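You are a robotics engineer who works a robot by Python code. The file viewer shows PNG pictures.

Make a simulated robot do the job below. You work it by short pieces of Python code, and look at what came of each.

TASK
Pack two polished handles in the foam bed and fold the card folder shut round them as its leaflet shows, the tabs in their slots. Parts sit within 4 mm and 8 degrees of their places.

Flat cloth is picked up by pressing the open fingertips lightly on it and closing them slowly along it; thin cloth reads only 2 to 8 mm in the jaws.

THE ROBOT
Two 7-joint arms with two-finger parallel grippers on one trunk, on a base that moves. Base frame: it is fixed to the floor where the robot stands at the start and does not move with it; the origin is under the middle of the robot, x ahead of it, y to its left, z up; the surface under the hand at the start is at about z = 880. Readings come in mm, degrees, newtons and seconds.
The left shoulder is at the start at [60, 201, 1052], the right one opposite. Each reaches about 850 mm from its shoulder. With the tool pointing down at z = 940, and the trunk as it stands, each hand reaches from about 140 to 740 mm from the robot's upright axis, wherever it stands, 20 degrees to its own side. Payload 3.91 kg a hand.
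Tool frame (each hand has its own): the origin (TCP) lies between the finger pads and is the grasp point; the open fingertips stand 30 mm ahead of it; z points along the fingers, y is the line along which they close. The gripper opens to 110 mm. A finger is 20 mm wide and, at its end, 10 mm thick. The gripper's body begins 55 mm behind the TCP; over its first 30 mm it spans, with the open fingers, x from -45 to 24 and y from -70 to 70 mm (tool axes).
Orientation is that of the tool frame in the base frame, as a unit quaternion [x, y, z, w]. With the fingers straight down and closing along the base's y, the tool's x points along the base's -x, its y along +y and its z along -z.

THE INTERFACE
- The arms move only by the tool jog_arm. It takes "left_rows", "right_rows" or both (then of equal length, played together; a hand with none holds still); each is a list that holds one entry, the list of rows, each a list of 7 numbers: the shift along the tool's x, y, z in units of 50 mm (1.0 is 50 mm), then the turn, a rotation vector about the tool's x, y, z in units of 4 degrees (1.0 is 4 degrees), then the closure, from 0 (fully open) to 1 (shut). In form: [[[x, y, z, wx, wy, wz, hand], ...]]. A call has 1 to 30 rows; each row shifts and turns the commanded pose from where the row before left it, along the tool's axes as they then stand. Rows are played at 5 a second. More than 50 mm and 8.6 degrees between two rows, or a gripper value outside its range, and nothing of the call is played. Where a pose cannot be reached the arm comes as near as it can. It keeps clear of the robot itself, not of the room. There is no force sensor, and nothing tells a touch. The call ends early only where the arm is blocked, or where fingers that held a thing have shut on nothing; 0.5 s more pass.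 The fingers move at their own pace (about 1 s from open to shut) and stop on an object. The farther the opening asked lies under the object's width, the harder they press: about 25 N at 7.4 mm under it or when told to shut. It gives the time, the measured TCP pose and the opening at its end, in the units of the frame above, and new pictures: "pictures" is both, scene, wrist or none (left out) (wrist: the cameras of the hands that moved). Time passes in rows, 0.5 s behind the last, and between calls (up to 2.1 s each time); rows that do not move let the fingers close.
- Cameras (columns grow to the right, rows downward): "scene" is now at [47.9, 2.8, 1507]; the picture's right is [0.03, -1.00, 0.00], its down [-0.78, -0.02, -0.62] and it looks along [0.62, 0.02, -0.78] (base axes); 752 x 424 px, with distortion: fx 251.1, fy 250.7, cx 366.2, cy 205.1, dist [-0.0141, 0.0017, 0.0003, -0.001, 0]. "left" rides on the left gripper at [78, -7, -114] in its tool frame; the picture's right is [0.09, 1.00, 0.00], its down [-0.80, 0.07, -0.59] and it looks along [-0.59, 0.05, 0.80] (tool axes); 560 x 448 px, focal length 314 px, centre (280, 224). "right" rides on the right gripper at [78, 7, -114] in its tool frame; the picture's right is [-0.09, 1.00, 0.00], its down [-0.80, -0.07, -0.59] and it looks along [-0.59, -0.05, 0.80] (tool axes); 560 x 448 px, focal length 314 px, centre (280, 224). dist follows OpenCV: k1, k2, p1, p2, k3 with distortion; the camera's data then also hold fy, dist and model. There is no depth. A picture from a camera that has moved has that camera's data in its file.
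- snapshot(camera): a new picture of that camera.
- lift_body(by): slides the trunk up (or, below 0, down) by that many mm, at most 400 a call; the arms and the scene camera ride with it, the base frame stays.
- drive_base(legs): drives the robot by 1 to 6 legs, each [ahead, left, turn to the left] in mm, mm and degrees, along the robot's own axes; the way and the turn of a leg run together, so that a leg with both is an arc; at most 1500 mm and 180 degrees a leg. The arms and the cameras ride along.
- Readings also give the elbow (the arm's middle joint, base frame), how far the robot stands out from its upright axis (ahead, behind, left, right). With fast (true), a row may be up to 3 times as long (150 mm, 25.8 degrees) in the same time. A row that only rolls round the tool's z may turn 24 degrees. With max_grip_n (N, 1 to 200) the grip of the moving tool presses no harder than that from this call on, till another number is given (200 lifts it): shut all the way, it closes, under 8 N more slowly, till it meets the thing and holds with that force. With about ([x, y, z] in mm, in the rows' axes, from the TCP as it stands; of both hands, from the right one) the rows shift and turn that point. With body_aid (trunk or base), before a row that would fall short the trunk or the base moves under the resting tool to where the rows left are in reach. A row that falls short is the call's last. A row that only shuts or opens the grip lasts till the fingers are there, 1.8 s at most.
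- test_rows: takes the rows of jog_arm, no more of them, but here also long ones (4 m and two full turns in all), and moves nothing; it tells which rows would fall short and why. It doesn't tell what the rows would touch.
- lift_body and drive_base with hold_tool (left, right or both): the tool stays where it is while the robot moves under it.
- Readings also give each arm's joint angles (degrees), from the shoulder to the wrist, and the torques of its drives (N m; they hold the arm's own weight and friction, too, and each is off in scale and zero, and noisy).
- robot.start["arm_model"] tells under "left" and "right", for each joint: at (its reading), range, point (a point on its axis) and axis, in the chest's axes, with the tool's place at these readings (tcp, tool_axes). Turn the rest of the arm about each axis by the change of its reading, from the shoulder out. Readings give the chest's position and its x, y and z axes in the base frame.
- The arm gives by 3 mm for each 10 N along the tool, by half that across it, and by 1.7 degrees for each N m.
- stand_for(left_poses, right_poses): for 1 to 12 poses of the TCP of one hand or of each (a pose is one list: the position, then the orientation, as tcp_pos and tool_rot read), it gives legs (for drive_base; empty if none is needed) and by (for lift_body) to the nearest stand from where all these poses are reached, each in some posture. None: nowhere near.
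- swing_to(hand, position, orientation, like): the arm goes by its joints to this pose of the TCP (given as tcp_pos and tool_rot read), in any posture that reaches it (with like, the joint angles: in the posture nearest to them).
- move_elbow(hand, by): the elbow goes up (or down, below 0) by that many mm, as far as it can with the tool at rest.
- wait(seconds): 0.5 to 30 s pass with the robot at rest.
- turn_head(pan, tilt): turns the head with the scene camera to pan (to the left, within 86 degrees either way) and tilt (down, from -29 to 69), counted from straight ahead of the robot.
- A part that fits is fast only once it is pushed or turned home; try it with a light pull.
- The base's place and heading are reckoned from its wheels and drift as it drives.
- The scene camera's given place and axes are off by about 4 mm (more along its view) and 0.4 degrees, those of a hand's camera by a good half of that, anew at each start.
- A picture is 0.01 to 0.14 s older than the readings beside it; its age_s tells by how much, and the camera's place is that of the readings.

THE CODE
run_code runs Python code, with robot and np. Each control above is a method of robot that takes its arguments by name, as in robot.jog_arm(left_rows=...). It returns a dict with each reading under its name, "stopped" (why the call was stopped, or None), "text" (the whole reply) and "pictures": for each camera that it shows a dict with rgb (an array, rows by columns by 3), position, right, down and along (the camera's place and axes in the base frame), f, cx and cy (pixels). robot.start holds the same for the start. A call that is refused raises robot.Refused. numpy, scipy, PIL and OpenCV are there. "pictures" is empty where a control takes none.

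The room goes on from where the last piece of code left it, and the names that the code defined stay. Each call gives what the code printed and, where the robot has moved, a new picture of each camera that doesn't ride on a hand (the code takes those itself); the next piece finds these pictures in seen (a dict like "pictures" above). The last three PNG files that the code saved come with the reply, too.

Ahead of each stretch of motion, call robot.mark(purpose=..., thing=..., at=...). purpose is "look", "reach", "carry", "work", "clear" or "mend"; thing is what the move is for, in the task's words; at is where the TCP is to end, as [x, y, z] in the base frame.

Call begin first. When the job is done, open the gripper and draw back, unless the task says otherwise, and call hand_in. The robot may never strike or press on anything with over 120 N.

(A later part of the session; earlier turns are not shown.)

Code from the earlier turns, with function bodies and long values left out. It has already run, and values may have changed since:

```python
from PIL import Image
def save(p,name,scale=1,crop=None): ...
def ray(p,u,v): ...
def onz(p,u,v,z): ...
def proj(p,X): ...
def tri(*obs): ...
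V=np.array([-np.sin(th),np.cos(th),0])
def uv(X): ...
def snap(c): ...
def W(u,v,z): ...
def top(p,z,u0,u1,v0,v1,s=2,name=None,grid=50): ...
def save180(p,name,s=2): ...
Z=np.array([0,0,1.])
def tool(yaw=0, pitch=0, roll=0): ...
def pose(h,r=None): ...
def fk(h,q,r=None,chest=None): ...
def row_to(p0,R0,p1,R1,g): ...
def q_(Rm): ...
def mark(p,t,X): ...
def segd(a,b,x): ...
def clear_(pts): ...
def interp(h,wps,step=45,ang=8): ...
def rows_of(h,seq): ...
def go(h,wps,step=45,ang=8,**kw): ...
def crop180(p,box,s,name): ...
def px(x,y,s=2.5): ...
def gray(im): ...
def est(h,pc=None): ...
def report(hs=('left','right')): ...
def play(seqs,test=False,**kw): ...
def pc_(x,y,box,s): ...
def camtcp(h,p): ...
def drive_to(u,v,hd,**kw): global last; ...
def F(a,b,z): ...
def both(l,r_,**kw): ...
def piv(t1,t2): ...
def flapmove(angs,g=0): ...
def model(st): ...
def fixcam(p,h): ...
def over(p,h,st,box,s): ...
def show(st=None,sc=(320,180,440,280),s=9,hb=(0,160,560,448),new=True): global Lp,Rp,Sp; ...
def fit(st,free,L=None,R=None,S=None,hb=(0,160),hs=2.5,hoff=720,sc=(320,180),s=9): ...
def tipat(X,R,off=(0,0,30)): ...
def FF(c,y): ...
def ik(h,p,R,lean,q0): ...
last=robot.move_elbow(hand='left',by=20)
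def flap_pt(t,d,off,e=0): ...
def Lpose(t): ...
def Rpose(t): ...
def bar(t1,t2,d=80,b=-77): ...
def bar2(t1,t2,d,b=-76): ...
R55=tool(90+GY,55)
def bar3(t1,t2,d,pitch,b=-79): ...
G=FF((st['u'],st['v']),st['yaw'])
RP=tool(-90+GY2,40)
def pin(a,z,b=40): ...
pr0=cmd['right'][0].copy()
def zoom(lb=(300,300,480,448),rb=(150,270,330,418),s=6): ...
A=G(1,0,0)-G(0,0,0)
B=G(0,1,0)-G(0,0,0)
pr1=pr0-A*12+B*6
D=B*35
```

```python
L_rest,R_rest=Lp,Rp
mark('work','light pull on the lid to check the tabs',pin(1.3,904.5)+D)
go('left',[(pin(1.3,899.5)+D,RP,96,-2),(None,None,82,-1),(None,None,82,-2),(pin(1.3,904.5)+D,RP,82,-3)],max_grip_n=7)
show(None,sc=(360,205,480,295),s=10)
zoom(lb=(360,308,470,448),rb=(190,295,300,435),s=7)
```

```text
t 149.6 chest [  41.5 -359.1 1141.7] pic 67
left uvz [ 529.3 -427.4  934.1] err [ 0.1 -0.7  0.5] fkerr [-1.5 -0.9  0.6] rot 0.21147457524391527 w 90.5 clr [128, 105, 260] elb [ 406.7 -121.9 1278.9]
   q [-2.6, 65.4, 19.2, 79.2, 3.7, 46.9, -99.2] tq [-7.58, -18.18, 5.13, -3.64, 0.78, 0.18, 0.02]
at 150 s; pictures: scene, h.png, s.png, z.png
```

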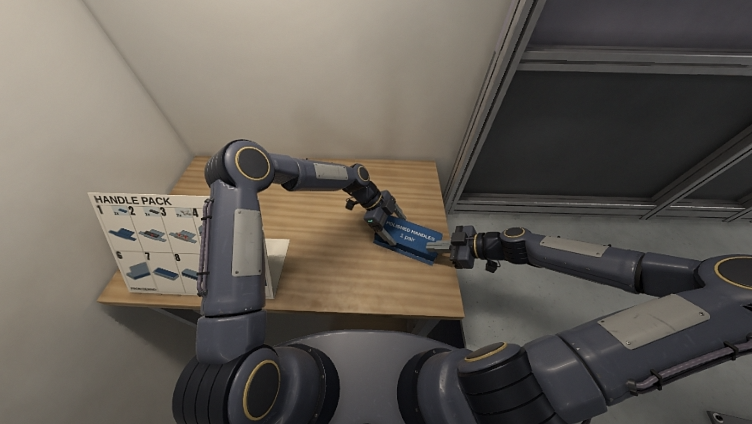

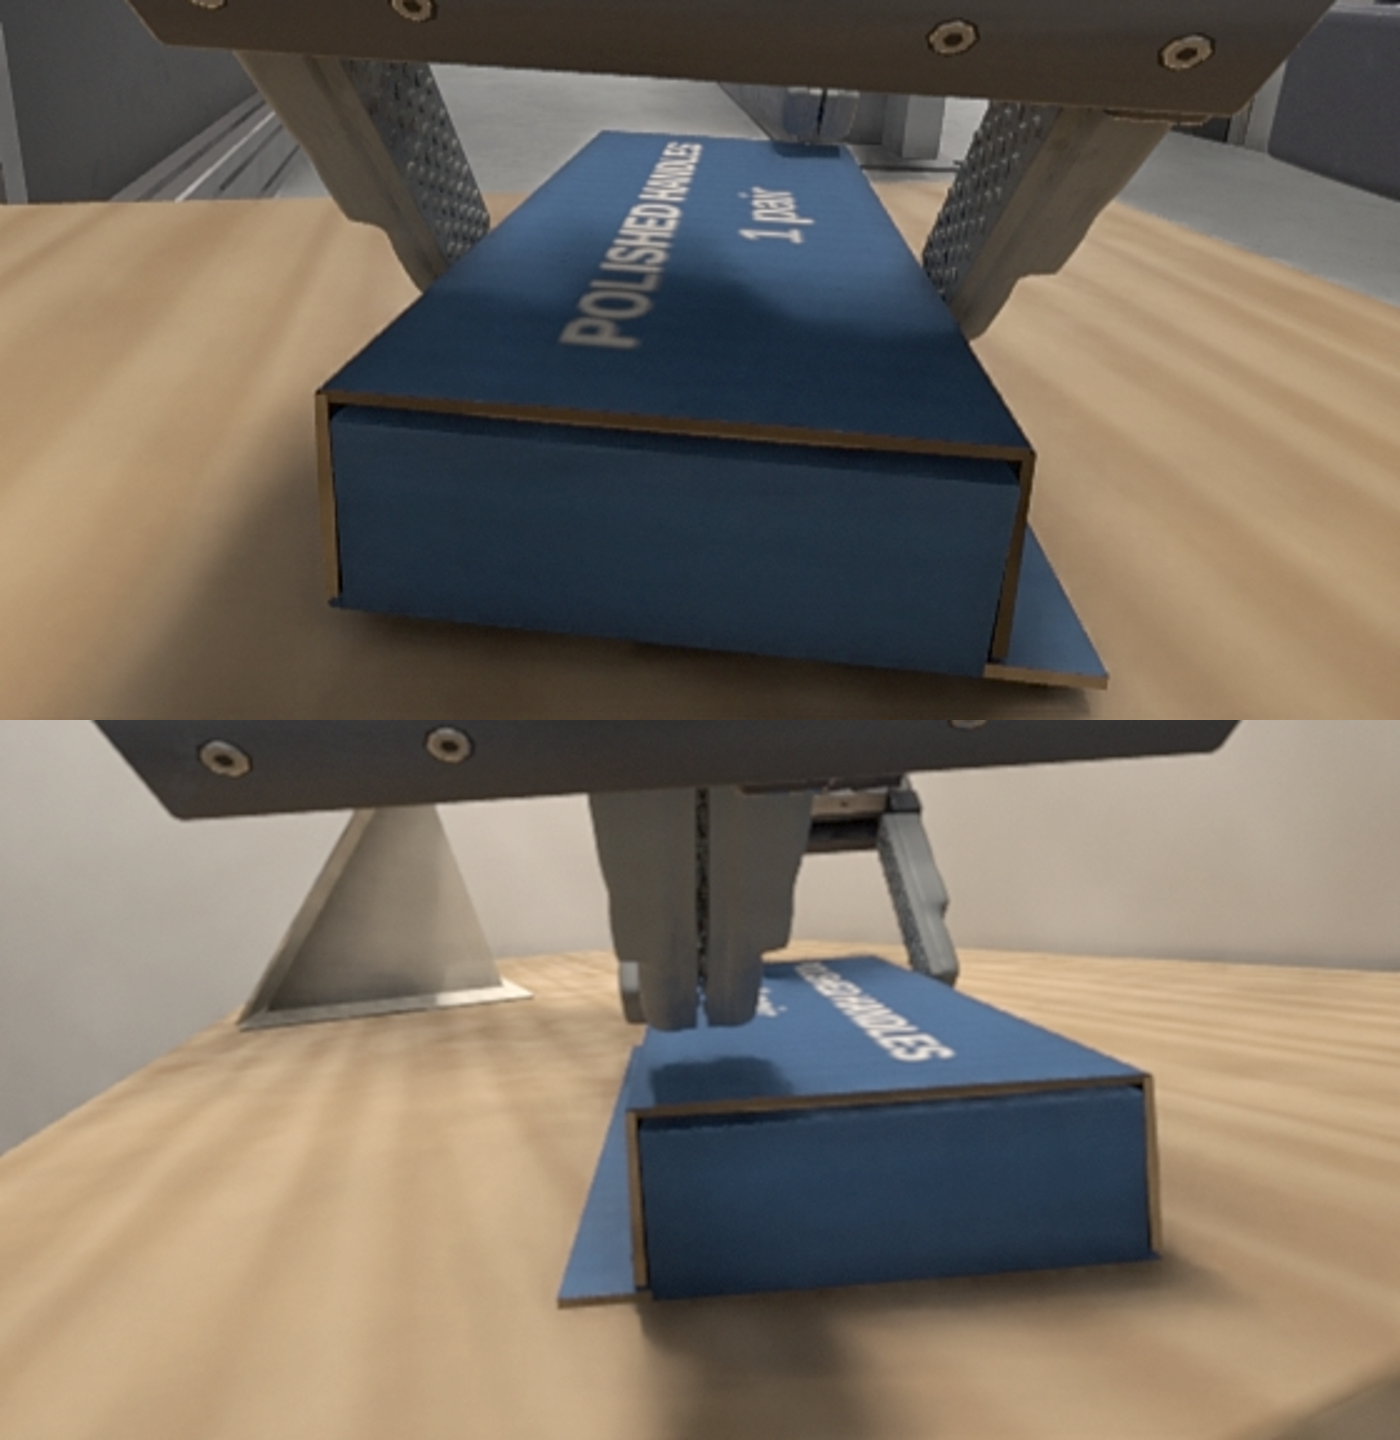

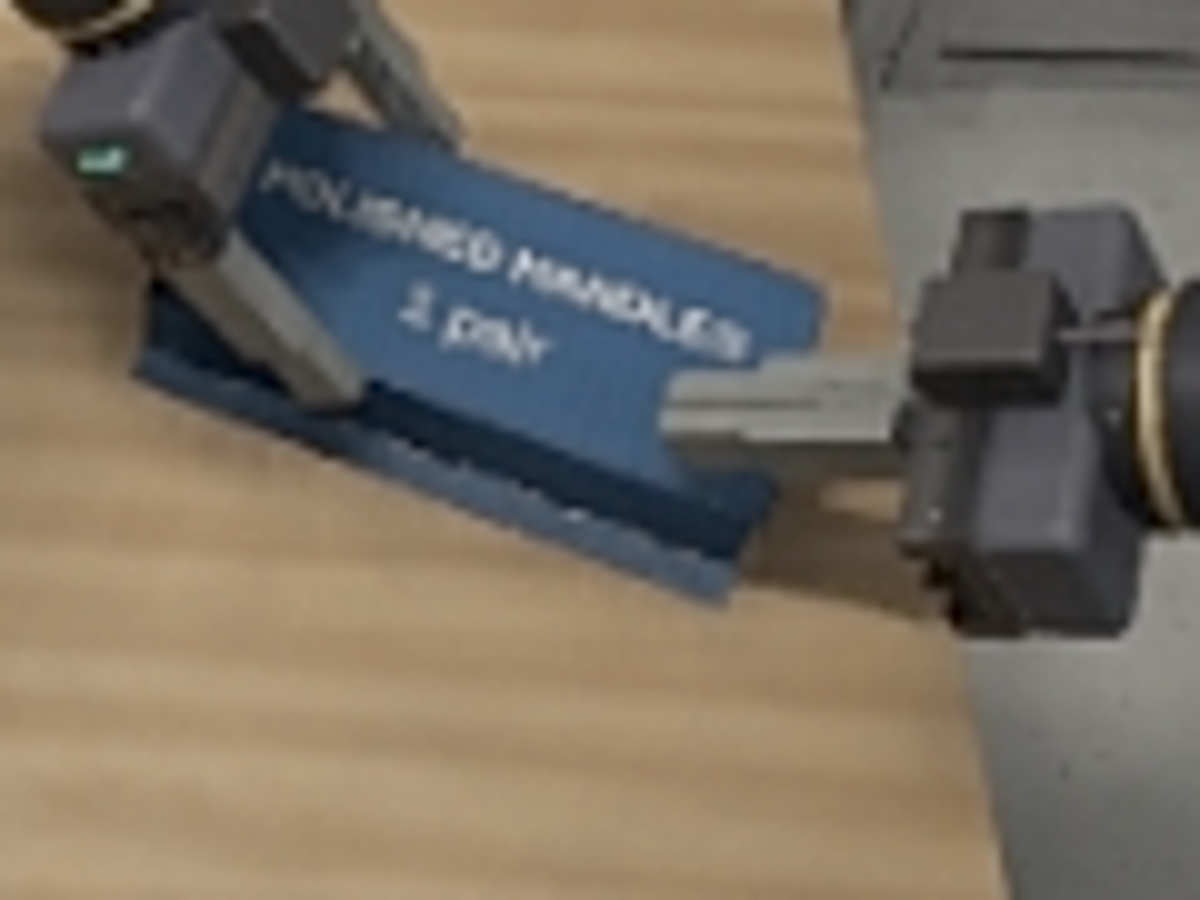

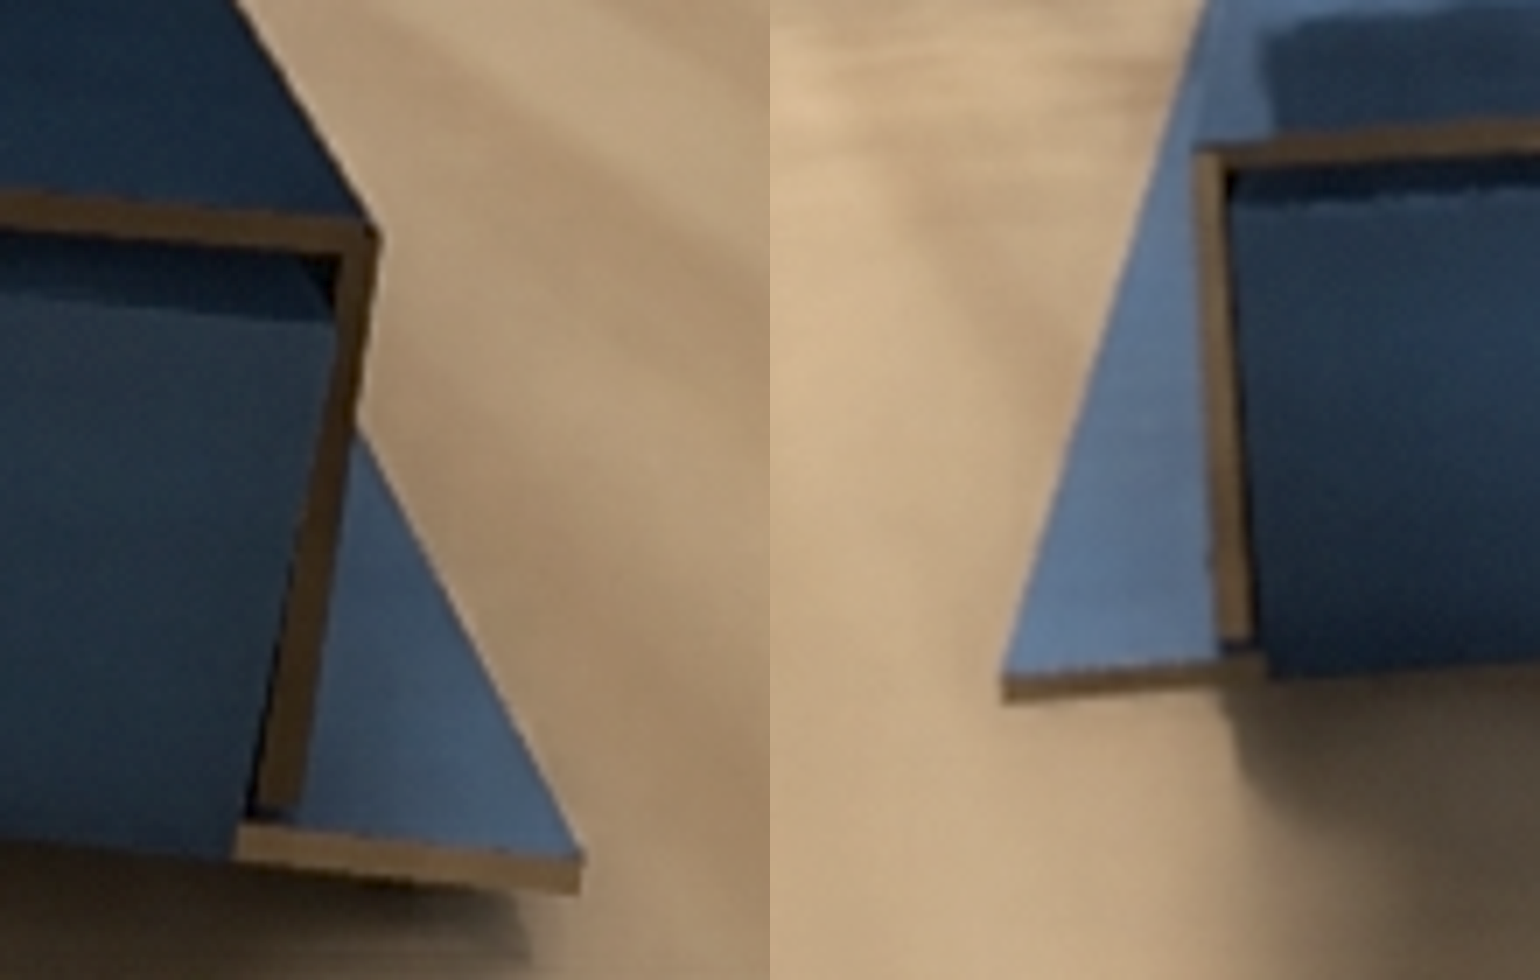

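```python
a=np.hstack([over(L_rest,'left',None,(115,290,155,400),9),over(L_rest,'left',None,(382,312,422,422),9),over(R_rest,'right',None,(238,300,278,410),9),over(R_rest,'right',None,(438,285,478,395),9)])
a=np.clip(255*(a/255.)**0.6,0,255).astype(np.uint8)
Image.fromarray(a).save('z.png')
O=G(0,0,0)+D
for P in (L_rest,R_rest):
    d=np.array(P['position'])-O; print(d@A,d@B,d[2])
```

```text
-5.254424000047392 184.14163085572775 960.6
-31.641757053243772 -228.2888707495011 948.4
at 150 s; pictures: z.png
```

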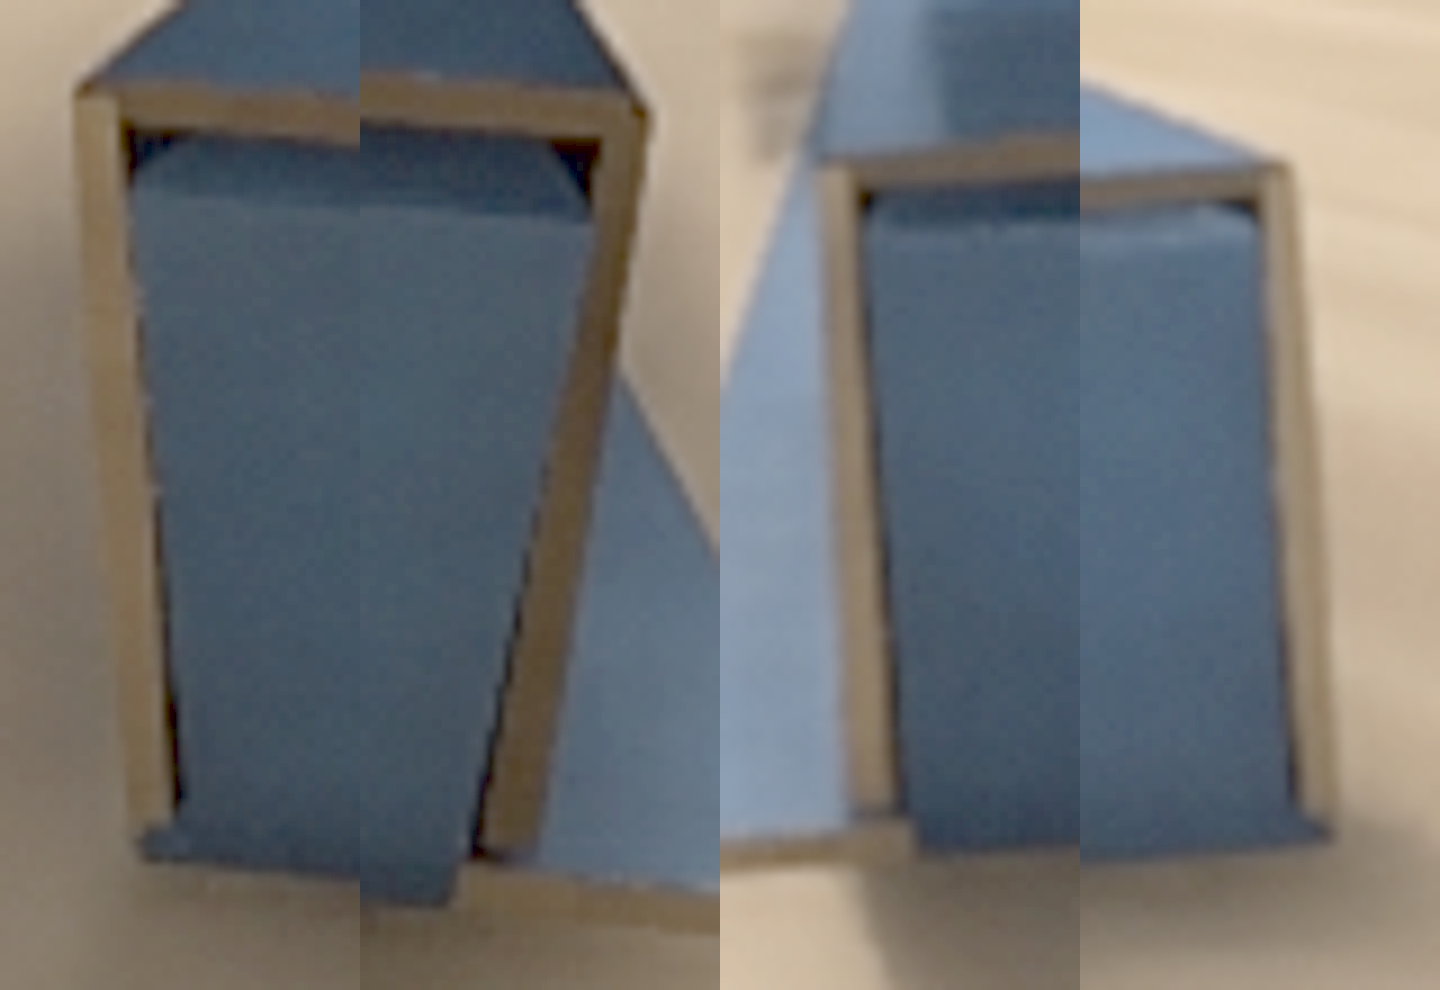

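```python
mark('carry','closed folder back onto the table',pin(1.3,897.5)+D)
go('left',[(pin(1.3,897.5)+D,RP,82,-3)])
Lend=pin(1.3,897.5)+D+Z*110
Rend=pr1+D+Z*105-V*45
mark('clear','closed folder',Lend)
both([(pin(1.3,899)+D,RP,106,-3),(pin(1.3,901)+D,RP,110,-1),(pin(1.3,920)+D,RP,110,-1),(Lend,RP,110,-3)],
     [(pr1+D+Z*35-V*10,R55,45,-3),(Rend,R55,110,-5)],max_grip_n=200)
show(None,sc=(360,205,480,295),s=10,hb=(0,160,560,448))
```

```text
t 150.4 chest [  41.4 -359.  1141.8] pic 68
left uvz [ 529.4 -427.5  930.2] err [ 0.2 -0.9  3.6] fkerr [-1.1 -0.8  4. ] rot 0.18235456854905682 w 90.5 clr [125, 102, 261] elb [ 407.9 -121.2 1275.9]
   q [-2.3, 65.9, 19.3, 79.1, 3.7, 46.5, -99.6] tq [-6.55, -14.6, 3.74, -2.14, 0.14, 0.25, -0.08]
t 152.5 chest [  41.  -359.  1142.1] pic 69
left uvz [ 527.4 -426.1 1039.4] err [-1.7  0.6  2.9] fkerr [-3.3  0.5  4.2] rot -0.03773314165508314 w 110.2 clr [193, 158, 250] elb [ 369.4 -114.9 1341. ]
   q [-6.0, 53.5, 20.2, 79.9, 6.4, 55.7, -93.4] tq [-6.59, -15.8, 4.2, -4.28, 0.54, 0.11, -0.03]
right uvz [ 451.6 -593.1 1044. ] err [2.  2.  1.3] fkerr [-0.5  0.8  2.5] rot -0.024821452284434654 w 110.1 clr [561, 664, 507] elb [ 150.5 -825.1 1346.6]
   q [74.6, 33.1, 56.2, 115.1, 13.7, 42.8, -107.3] tq [-3.06, -12.04, 3.8, -2.58, 0.57, 0.19, 0.11]
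at 152 s; pictures: scene, h.png, s.png
```

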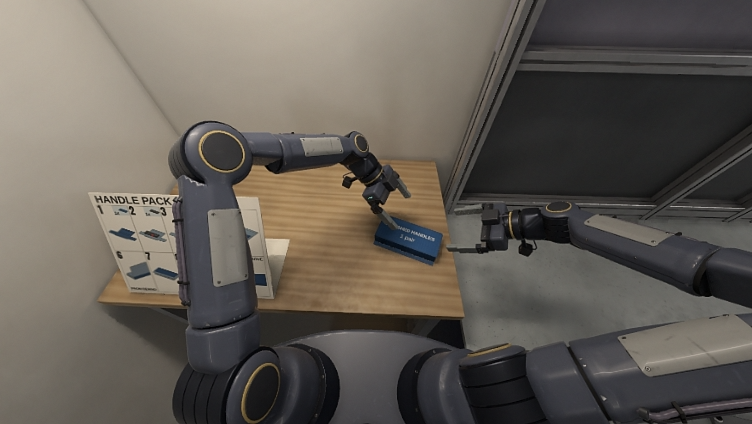

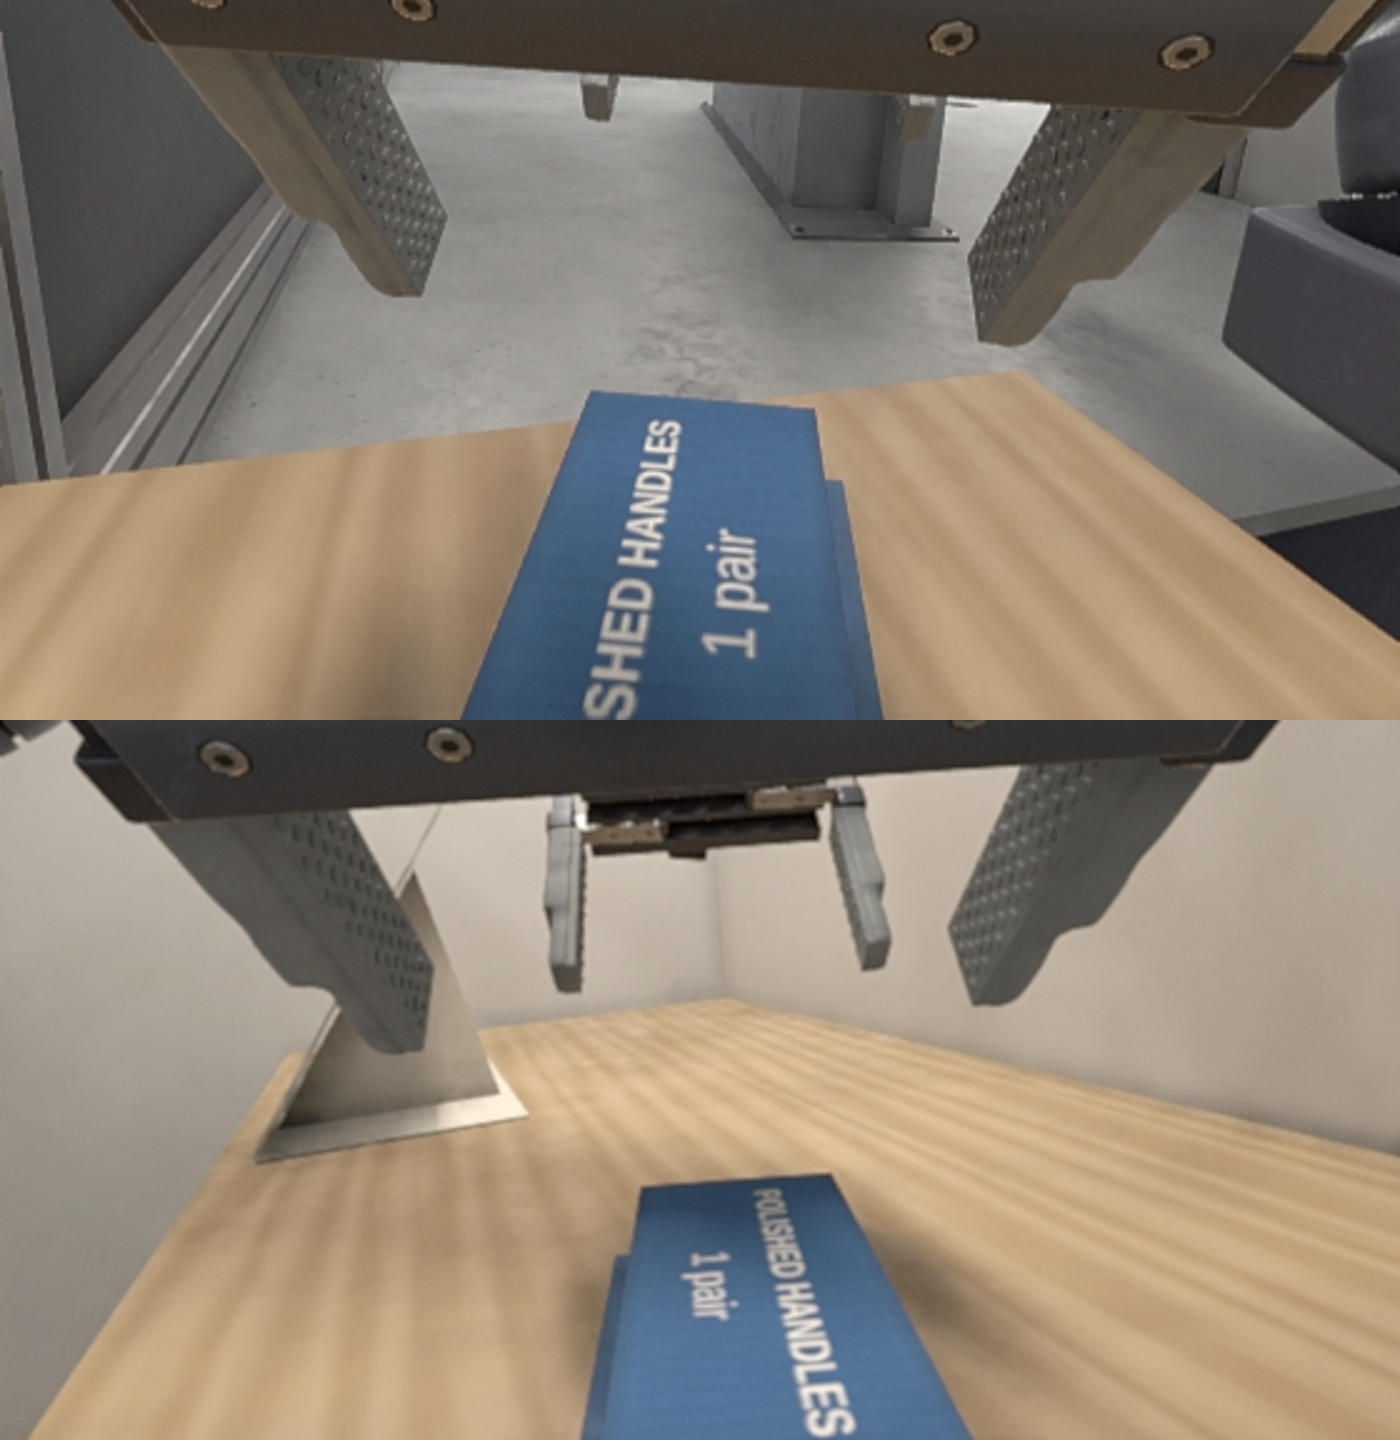

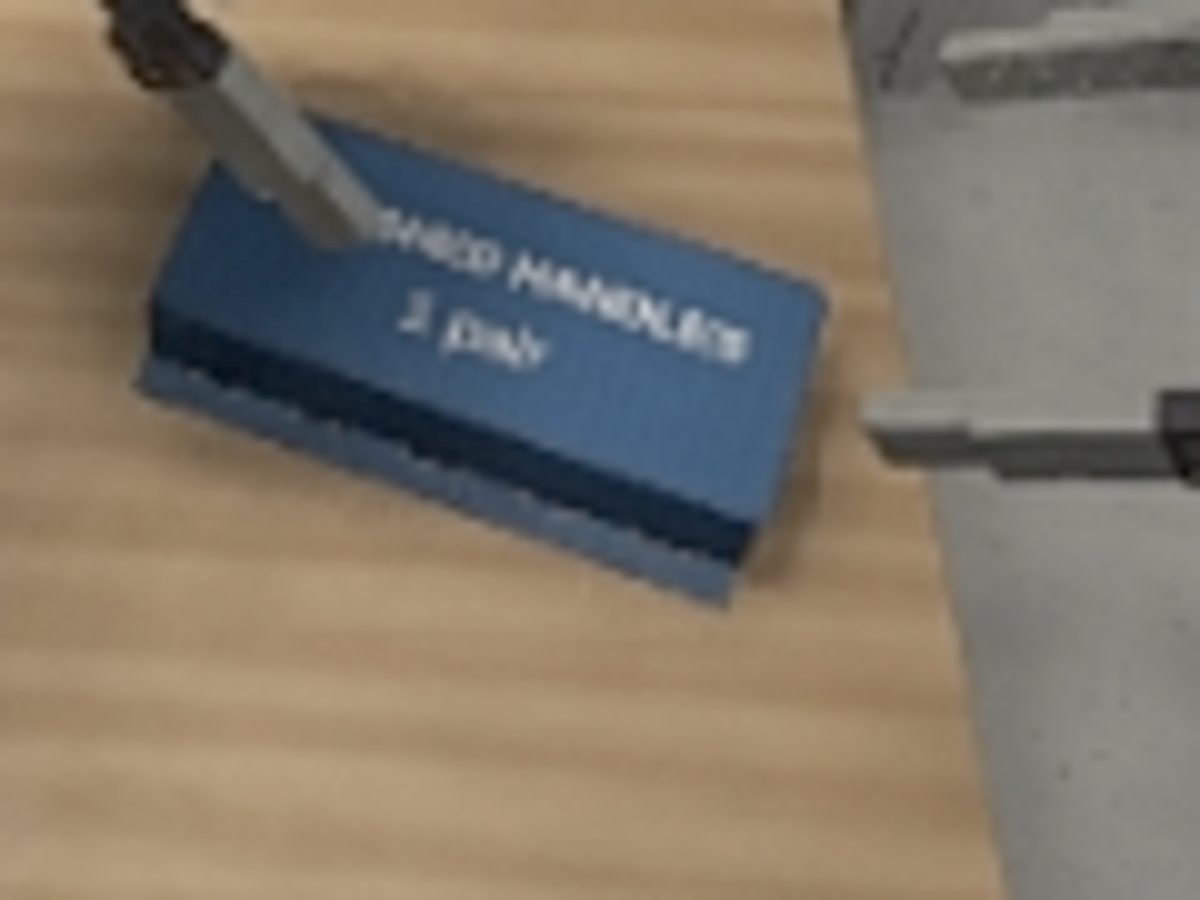

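```python
L0,S0=Lp,Sp
robot.wait(seconds=4)
L1,S1=snap('left'),snap('scene')
Image.fromarray(np.vstack([np.hstack([over(L0,'left',None,(220,300,370,448),5),over(L1,'left',None,(220,300,370,448),5)]),np.hstack([over(S0,'scene',None,(370,212,445,272),10),over(S1,'scene',None,(370,212,445,272),10)])])).save('z.png')
```

```text
at 156 s; pictures: scene, z.png
```

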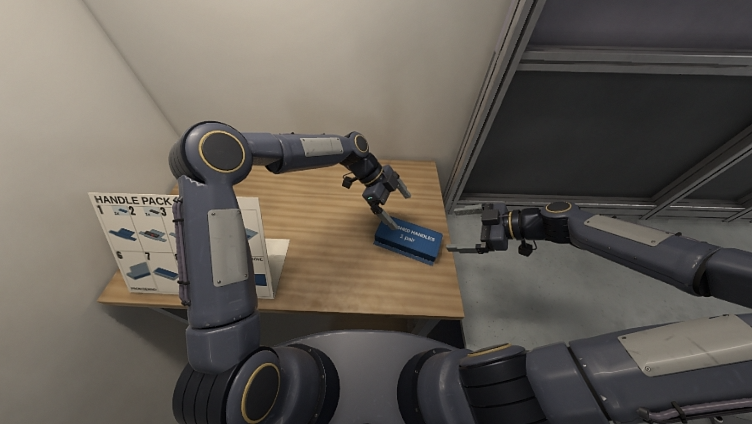

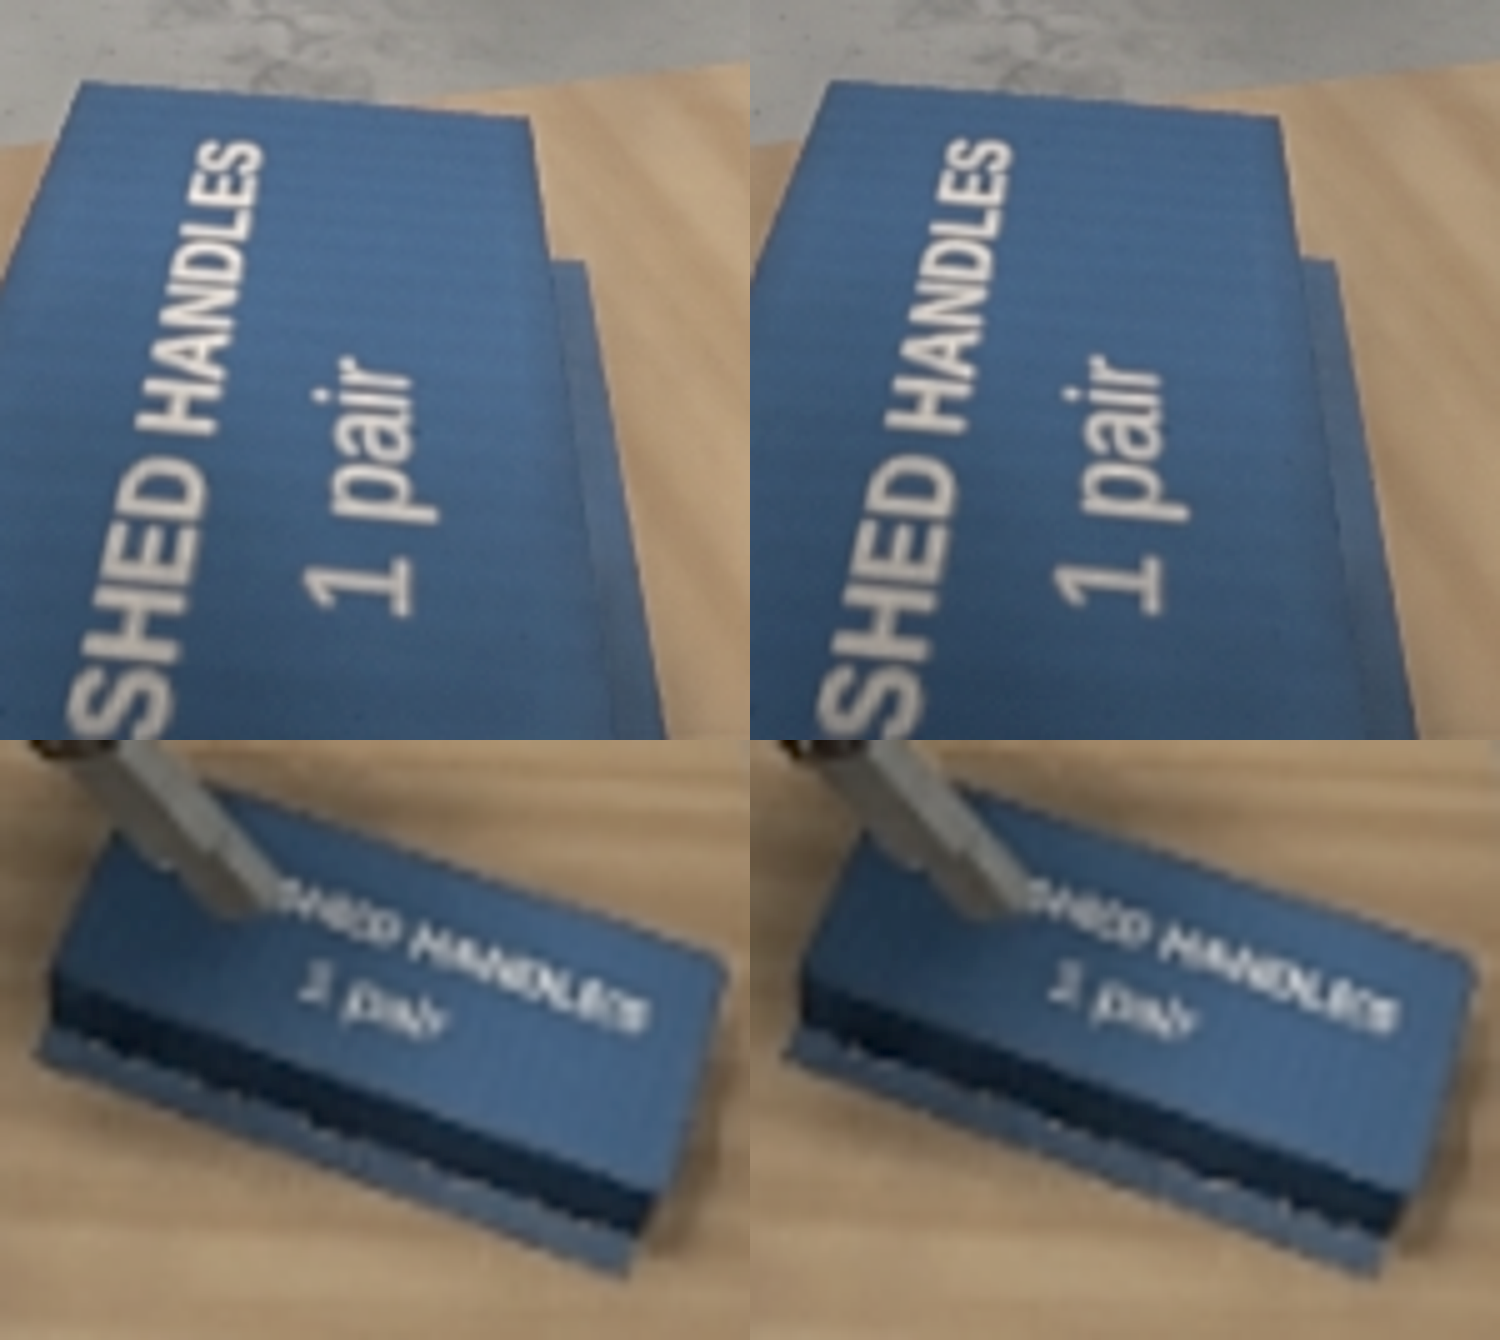

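Request:
hand_in()

```text
Handed in.
```

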